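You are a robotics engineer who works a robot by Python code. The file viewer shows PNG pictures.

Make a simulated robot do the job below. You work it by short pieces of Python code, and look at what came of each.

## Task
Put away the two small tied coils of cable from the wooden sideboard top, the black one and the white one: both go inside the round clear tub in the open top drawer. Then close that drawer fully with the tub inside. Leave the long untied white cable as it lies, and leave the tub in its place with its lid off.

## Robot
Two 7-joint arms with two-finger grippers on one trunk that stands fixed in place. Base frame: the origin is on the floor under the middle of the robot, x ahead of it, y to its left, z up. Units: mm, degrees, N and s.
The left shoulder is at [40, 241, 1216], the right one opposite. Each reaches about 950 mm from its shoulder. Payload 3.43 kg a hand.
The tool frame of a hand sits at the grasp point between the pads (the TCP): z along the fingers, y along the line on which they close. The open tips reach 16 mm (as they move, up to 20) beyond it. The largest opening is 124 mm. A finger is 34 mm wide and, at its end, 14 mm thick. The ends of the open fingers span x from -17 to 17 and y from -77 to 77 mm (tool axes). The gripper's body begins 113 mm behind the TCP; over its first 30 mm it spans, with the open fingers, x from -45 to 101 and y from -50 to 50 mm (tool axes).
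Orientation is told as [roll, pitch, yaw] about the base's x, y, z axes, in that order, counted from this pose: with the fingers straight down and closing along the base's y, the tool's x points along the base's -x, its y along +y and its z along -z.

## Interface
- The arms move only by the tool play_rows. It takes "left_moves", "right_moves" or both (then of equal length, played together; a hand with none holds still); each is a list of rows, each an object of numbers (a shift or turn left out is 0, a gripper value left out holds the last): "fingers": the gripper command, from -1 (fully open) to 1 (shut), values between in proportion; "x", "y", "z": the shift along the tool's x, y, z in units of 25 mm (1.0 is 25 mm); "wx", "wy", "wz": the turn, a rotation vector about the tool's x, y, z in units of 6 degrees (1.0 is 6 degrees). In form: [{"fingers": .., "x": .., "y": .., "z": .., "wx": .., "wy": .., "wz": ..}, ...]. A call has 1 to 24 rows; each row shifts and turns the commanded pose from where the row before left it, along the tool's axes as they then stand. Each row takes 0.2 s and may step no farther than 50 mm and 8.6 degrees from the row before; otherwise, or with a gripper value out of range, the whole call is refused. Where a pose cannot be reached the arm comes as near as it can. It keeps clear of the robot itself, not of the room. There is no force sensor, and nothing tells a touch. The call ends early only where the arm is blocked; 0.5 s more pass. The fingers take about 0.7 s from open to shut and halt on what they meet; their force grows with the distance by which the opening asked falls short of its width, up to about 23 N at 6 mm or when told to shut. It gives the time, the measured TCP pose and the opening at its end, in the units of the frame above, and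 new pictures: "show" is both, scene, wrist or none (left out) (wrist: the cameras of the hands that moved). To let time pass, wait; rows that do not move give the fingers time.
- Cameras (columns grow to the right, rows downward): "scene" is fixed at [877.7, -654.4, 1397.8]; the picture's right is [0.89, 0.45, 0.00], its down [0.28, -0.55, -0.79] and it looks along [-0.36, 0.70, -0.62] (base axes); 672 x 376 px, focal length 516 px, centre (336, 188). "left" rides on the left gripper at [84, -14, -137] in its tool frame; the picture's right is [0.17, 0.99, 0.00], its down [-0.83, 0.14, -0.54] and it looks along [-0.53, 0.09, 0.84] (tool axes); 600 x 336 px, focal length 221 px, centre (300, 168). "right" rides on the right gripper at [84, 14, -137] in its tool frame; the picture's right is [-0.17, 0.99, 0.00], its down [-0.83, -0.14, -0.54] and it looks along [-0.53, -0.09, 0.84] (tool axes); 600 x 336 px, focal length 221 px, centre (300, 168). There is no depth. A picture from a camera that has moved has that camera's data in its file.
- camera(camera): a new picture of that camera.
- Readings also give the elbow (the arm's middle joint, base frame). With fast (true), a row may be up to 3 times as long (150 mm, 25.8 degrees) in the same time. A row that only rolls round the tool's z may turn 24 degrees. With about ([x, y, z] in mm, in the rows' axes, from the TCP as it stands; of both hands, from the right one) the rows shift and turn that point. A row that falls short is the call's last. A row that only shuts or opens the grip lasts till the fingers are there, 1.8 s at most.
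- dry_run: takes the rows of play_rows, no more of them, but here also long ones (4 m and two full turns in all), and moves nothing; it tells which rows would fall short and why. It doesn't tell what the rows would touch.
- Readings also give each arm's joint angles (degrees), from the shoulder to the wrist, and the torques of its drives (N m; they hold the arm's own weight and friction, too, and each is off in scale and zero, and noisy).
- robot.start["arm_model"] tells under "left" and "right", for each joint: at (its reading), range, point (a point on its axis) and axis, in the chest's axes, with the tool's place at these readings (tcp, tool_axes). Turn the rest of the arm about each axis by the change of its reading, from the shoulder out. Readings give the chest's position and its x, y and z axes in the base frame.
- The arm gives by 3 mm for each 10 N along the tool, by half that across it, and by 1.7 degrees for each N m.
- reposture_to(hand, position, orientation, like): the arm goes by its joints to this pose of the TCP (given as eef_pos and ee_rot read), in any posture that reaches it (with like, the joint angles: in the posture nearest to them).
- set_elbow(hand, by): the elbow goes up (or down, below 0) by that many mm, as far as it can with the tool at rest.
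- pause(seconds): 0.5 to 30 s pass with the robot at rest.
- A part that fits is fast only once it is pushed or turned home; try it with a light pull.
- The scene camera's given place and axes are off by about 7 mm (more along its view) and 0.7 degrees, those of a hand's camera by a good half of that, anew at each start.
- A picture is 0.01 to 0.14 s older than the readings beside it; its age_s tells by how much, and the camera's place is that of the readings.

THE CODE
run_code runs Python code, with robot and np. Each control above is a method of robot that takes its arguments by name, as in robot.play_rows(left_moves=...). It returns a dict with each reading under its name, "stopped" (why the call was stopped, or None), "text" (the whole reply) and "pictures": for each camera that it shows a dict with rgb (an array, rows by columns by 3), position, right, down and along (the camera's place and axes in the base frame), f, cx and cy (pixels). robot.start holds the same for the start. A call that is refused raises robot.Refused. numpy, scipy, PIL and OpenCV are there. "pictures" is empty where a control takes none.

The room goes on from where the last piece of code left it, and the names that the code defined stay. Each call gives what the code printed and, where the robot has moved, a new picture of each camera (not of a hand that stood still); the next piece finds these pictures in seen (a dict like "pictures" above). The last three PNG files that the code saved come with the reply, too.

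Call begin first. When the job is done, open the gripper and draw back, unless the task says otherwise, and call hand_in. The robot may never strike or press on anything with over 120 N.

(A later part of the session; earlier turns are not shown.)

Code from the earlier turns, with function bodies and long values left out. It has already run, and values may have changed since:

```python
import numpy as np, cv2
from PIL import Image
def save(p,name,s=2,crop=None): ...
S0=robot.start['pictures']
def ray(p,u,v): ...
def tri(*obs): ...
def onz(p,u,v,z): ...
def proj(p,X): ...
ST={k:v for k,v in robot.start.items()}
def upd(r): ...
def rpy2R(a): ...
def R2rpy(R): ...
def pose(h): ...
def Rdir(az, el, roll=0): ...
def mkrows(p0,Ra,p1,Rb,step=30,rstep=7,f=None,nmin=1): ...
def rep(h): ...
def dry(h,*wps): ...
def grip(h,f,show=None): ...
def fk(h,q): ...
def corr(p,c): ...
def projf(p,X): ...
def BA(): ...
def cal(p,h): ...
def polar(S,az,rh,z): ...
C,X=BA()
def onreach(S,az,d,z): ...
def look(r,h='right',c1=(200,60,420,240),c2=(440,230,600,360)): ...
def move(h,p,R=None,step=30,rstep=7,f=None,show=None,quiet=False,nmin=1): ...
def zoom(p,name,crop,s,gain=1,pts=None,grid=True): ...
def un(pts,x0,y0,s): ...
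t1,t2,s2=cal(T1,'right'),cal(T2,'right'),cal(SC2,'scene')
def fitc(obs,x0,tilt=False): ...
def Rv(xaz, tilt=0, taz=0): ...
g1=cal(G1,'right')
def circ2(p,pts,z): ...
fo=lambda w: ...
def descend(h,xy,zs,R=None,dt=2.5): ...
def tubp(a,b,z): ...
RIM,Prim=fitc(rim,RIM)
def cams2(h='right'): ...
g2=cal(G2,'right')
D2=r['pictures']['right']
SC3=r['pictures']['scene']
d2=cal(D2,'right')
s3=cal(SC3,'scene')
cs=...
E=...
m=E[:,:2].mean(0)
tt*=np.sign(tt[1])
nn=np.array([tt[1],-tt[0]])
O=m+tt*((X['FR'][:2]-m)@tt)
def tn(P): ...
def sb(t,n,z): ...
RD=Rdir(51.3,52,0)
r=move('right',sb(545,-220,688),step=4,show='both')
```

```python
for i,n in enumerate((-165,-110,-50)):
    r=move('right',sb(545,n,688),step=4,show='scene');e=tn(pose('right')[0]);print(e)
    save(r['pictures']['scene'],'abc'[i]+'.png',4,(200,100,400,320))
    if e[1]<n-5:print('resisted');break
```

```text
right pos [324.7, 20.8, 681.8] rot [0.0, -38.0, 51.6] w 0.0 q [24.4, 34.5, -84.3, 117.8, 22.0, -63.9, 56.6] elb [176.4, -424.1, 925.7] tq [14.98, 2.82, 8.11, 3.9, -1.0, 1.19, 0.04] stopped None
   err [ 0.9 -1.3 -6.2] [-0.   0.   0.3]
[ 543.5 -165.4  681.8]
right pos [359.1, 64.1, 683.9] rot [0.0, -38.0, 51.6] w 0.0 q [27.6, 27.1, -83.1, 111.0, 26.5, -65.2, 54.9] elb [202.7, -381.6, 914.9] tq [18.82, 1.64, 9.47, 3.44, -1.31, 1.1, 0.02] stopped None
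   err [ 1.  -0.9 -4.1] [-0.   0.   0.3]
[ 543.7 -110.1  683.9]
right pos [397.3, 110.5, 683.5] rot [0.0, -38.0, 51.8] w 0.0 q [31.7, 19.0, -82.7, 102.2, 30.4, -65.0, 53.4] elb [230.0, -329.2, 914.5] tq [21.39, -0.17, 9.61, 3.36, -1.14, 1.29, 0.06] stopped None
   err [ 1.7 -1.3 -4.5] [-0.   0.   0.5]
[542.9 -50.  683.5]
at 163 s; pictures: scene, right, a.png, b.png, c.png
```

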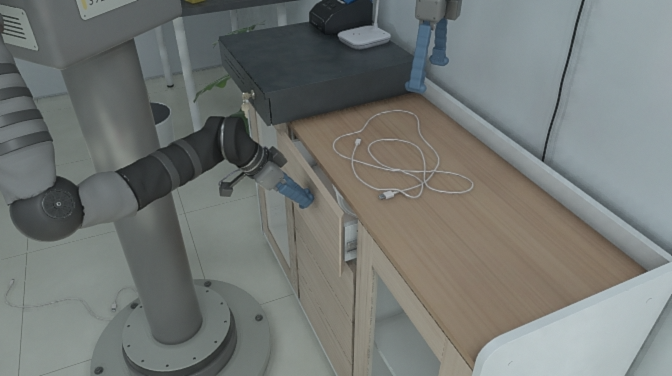

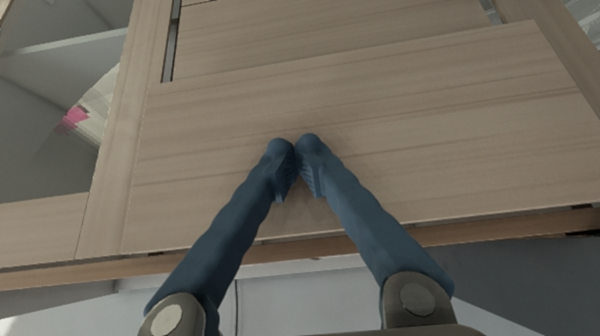

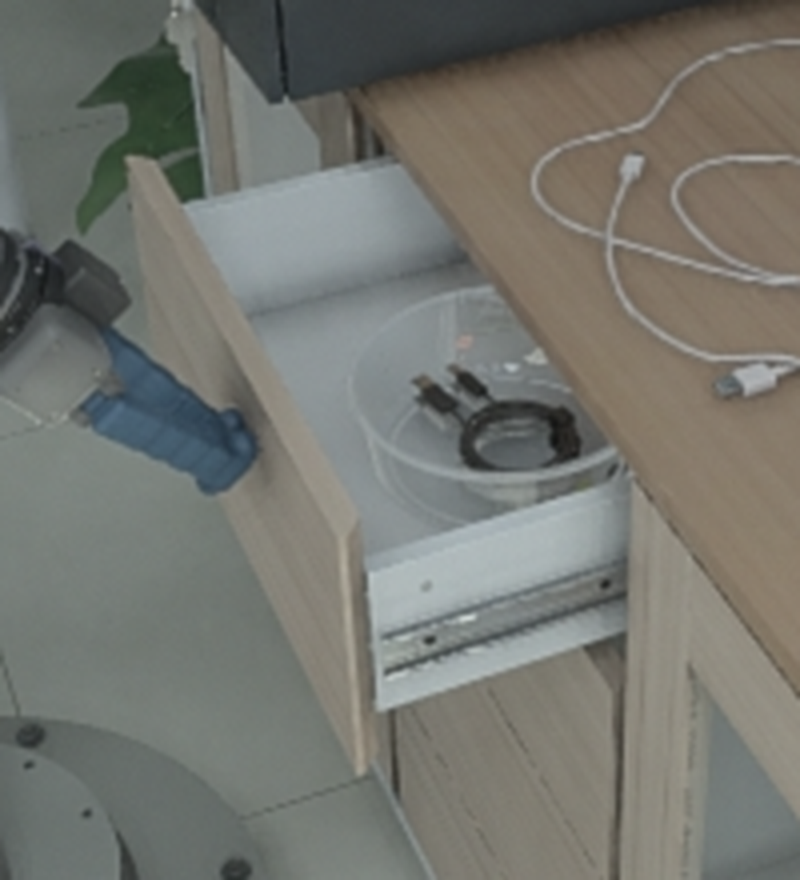

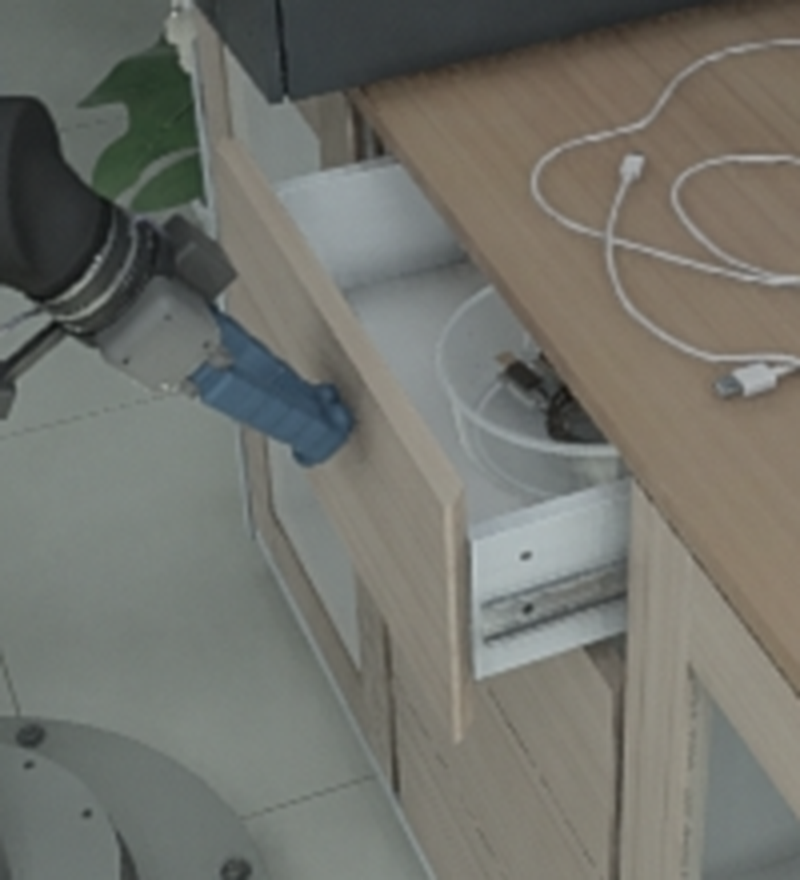

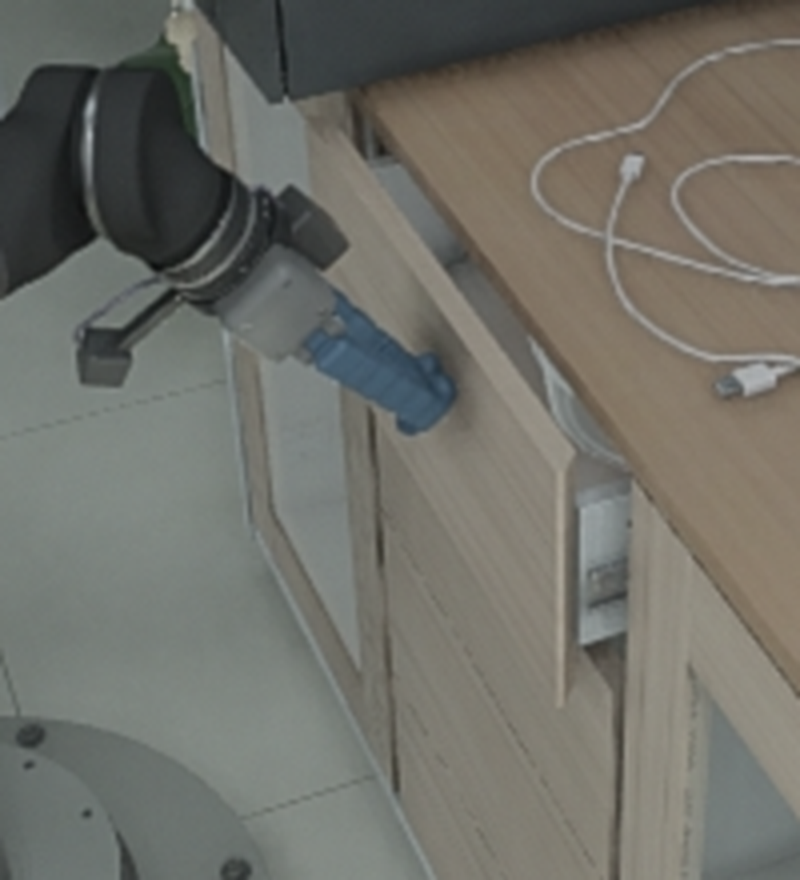

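```python
for n in (-30,-25,-22,-19,-16,-13,-10,-7):
    r=move('right',sb(545,n,688),step=3,quiet=True);e=tn(pose('right')[0]);tq=ST['right_joint torques'];print(n,e,tq)
    if e[1]<n-3 or tq[5]>2.8:print('stop reached');break
pp=cams2();save(pp['scene'],'a.png',5,(230,100,400,320));save(pp['right'],'b.png',2)
```

```text
-30 [543.9 -30.  683.7] [21.19, -1.38, 9.15, 3.4, -0.75, 1.61, 0.02]
-25 [545.3 -24.2 684. ] [20.77, -0.78, 8.95, 3.31, -0.67, 1.15, 0.04]
-22 [544.2 -20.6 684.7] [20.35, -0.06, 8.22, 2.73, -0.35, 0.74, 0.05]
-19 [543.6 -18.2 685.4] [19.95, 0.13, 8.39, 2.72, -0.38, 0.68, 0.05]
-16 [544.3 -15.8 685.5] [21.91, -1.13, 9.85, 2.76, -1.32, 0.96, 0.1]
-13 [544.4 -15.7 685.6] [24.91, -2.34, 11.0, 2.48, -1.8, 2.22, 0.12]
-10 [544.4 -15.6 685.6] [28.53, -4.39, 13.07, 2.62, -2.74, 2.78, 0.06]
stop reached
at 169 s; pictures: scene, right, a.png, b.png
```

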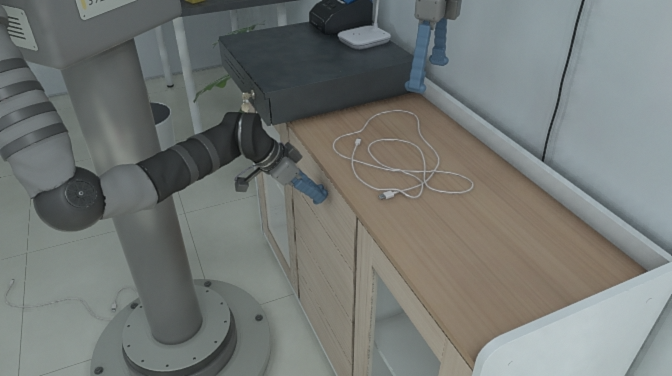

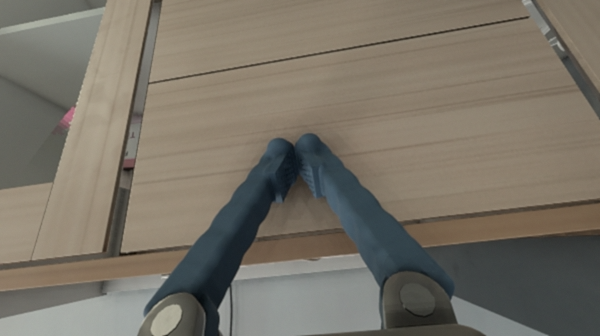

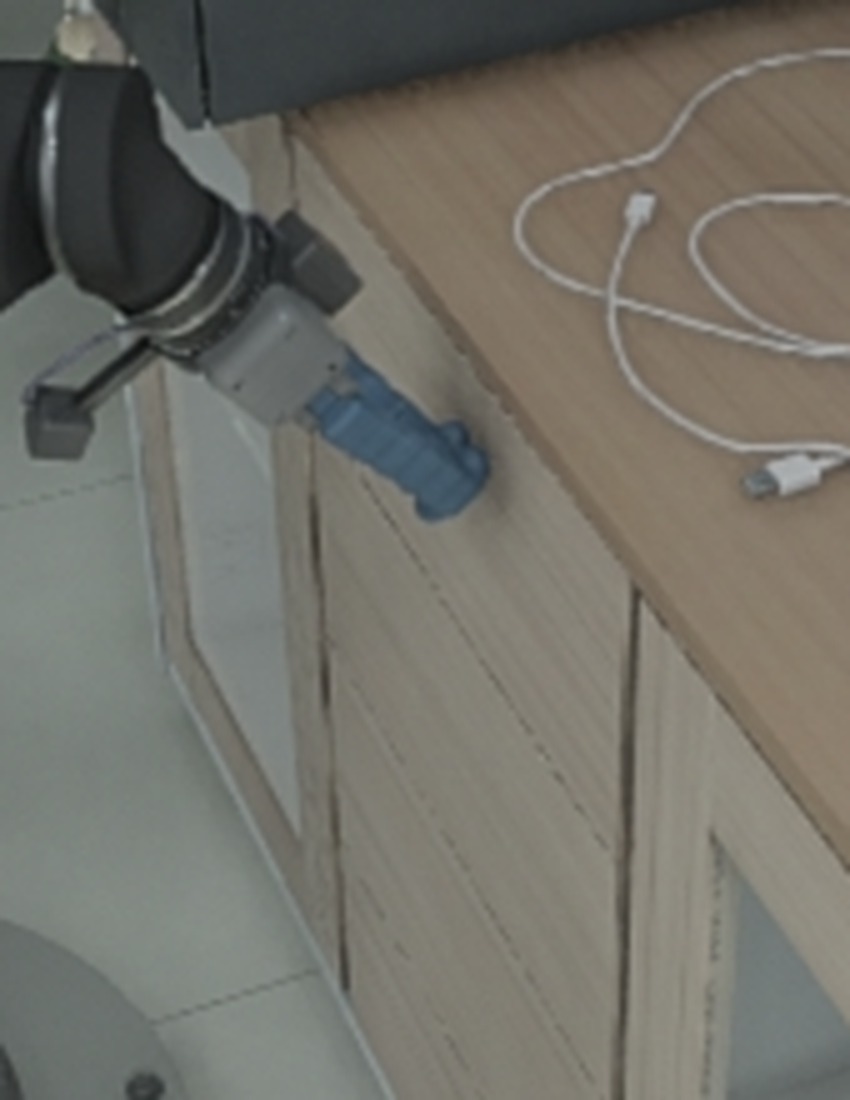

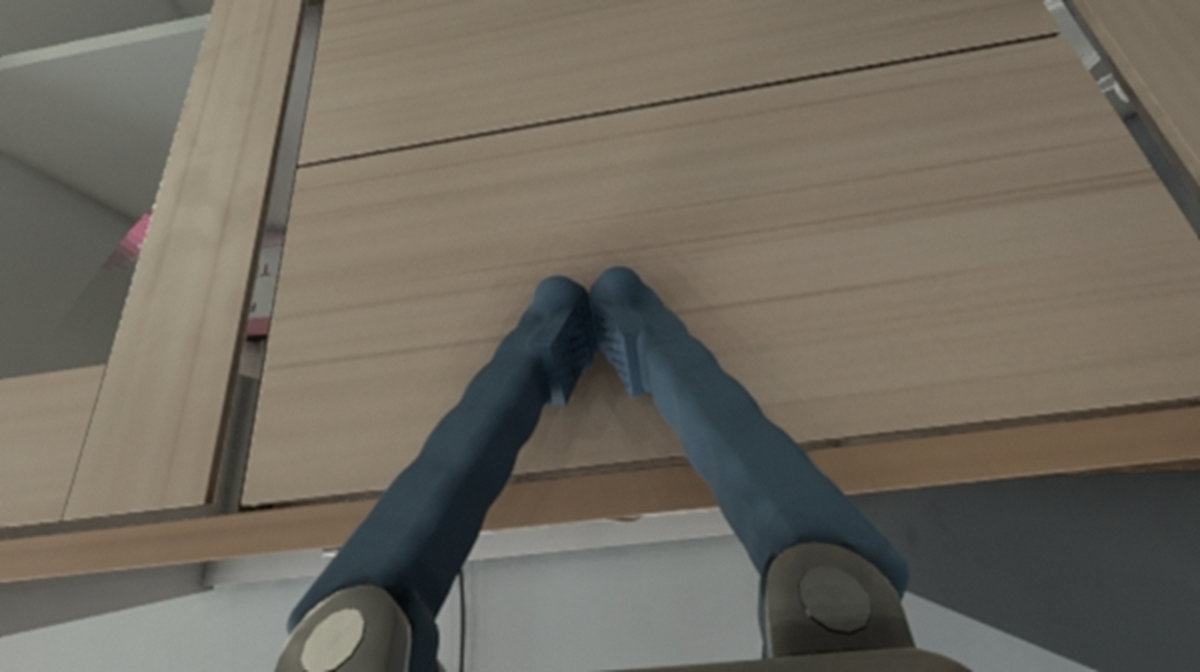

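```python
r=move('right',sb(545,-50,690),step=5,quiet=True)
r=move('right',sb(500,-170,740),Rdir(51.3,60,0),step=15,f=-1)
r=upd(robot.pause(seconds=3))
pp=cams2();save(pp['scene'],'a.png',2);save(pp['right'],'b.png',2)
A=S0['scene']['rgb'][100:210,325:485];B=pp['scene']['rgb'][100:210,325:485]
Image.fromarray(np.vstack([A,B]).astype(np.uint8)).resize((800,1100),Image.LANCZOS).save('c.png')
```

```text
right pos [357.8, -9.4, 735.4] rot [-0.1, -30.1, 51.7] w 123.6 q [33.8, 36.4, -80.9, 123.9, 44.8, -79.0, 56.4] elb [216.3, -433.0, 957.2] tq [17.23, 4.32, 8.36, 2.38, -0.39, 0.29, 0.15] stopped None
   err [ 2.   0.6 -4.6] [ 0.  -0.1  0.3]
at 177 s; pictures: scene, right, a.png, b.png, c.png
```

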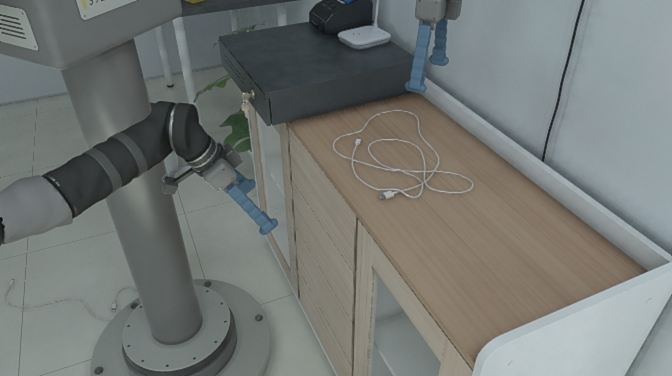

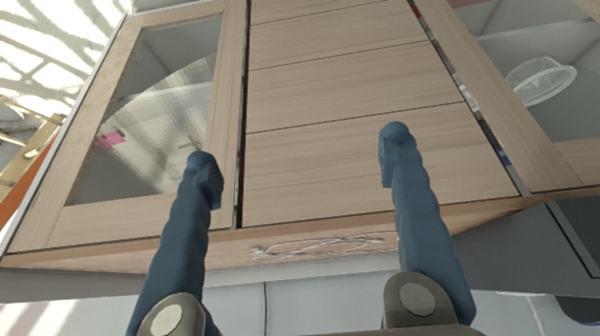

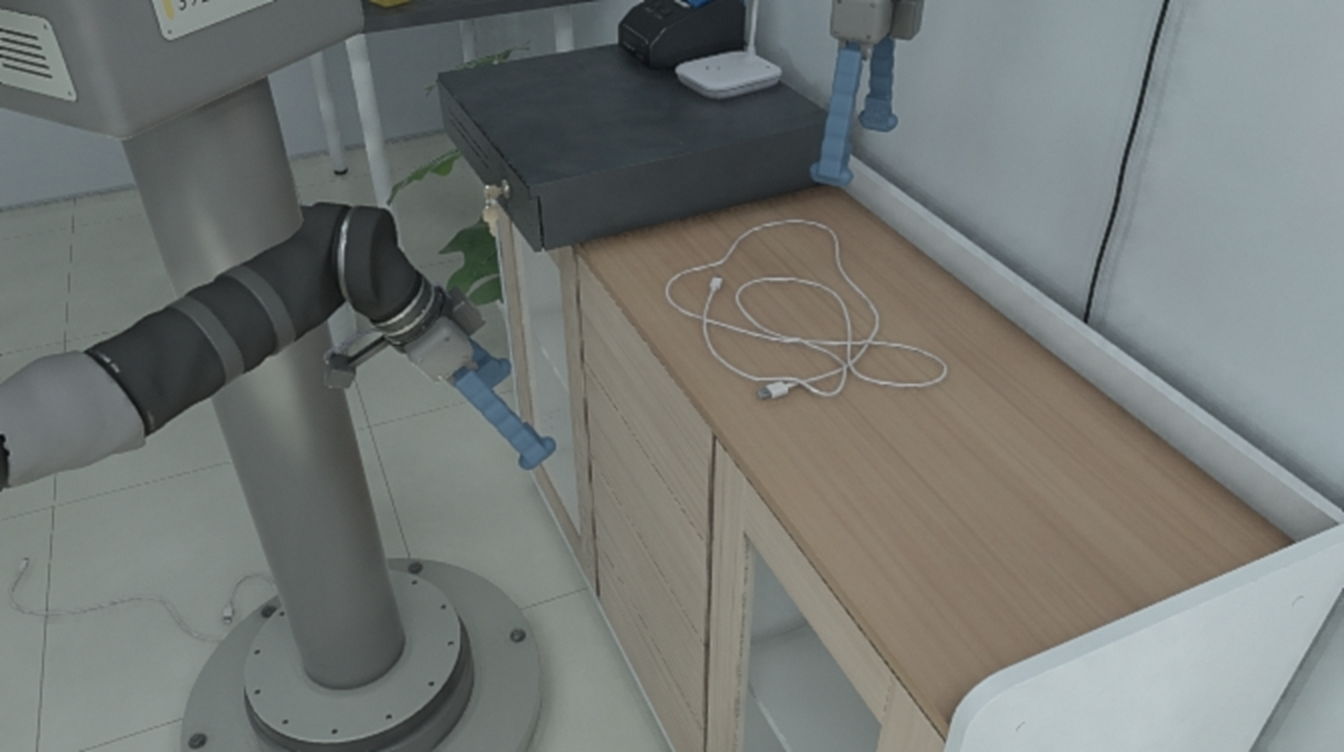

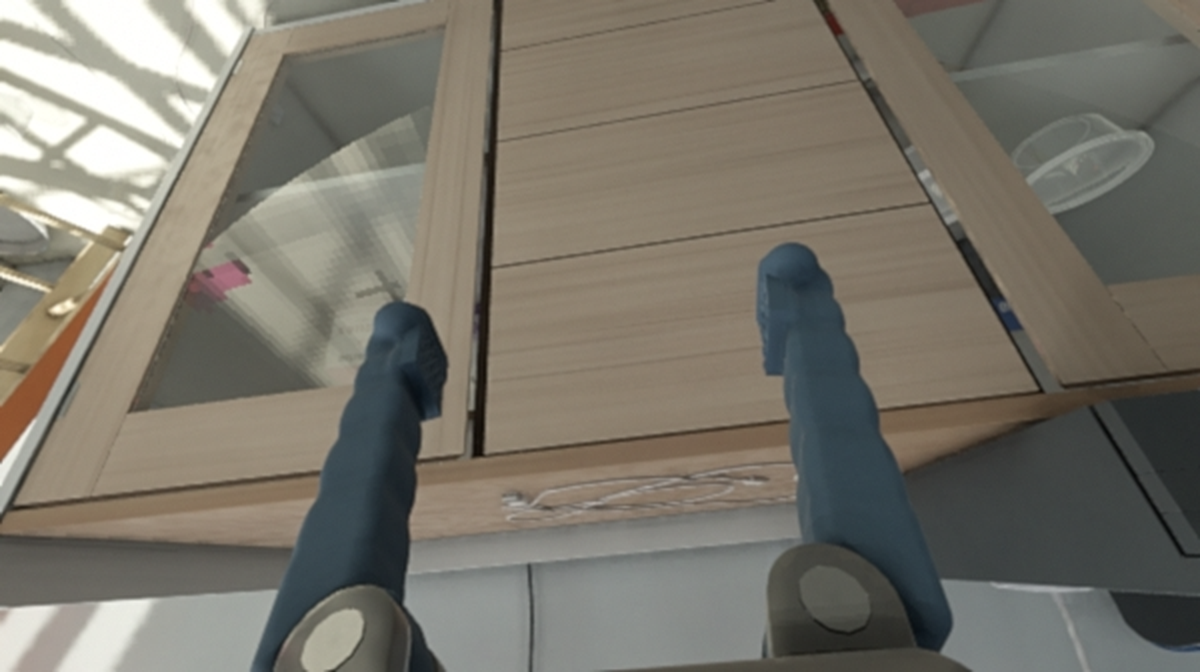

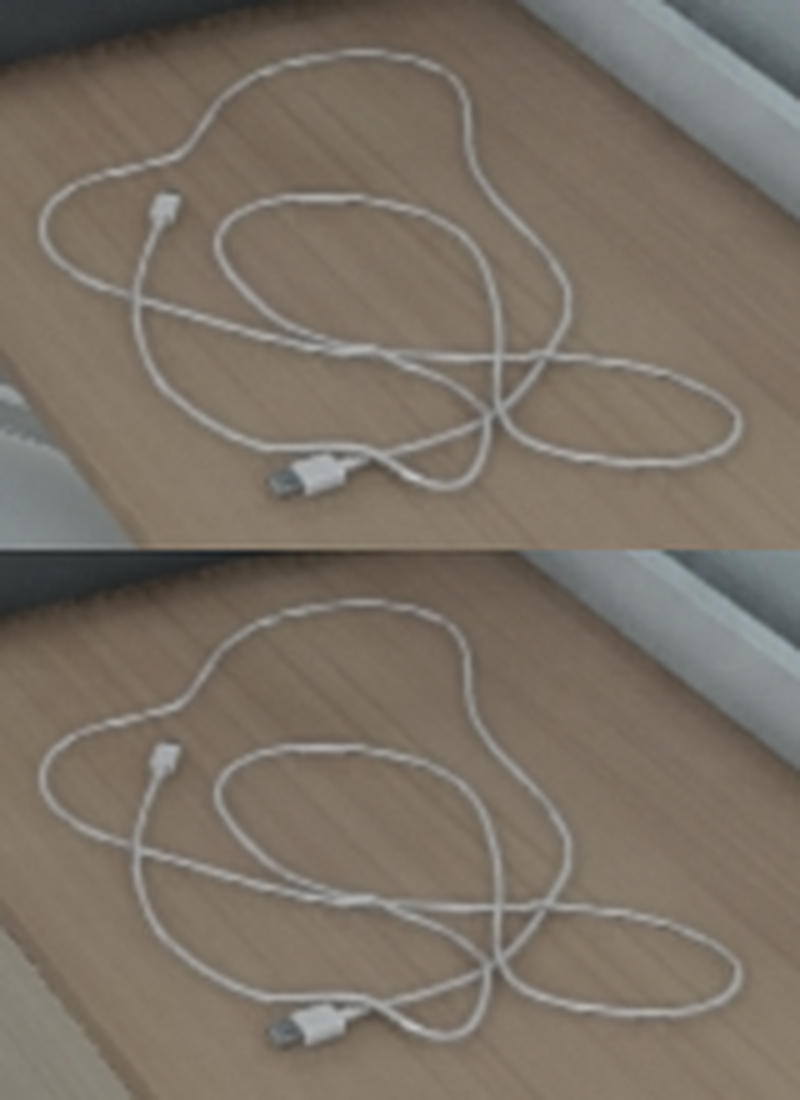

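Request:
hand_in()

```text
Handed in.
```

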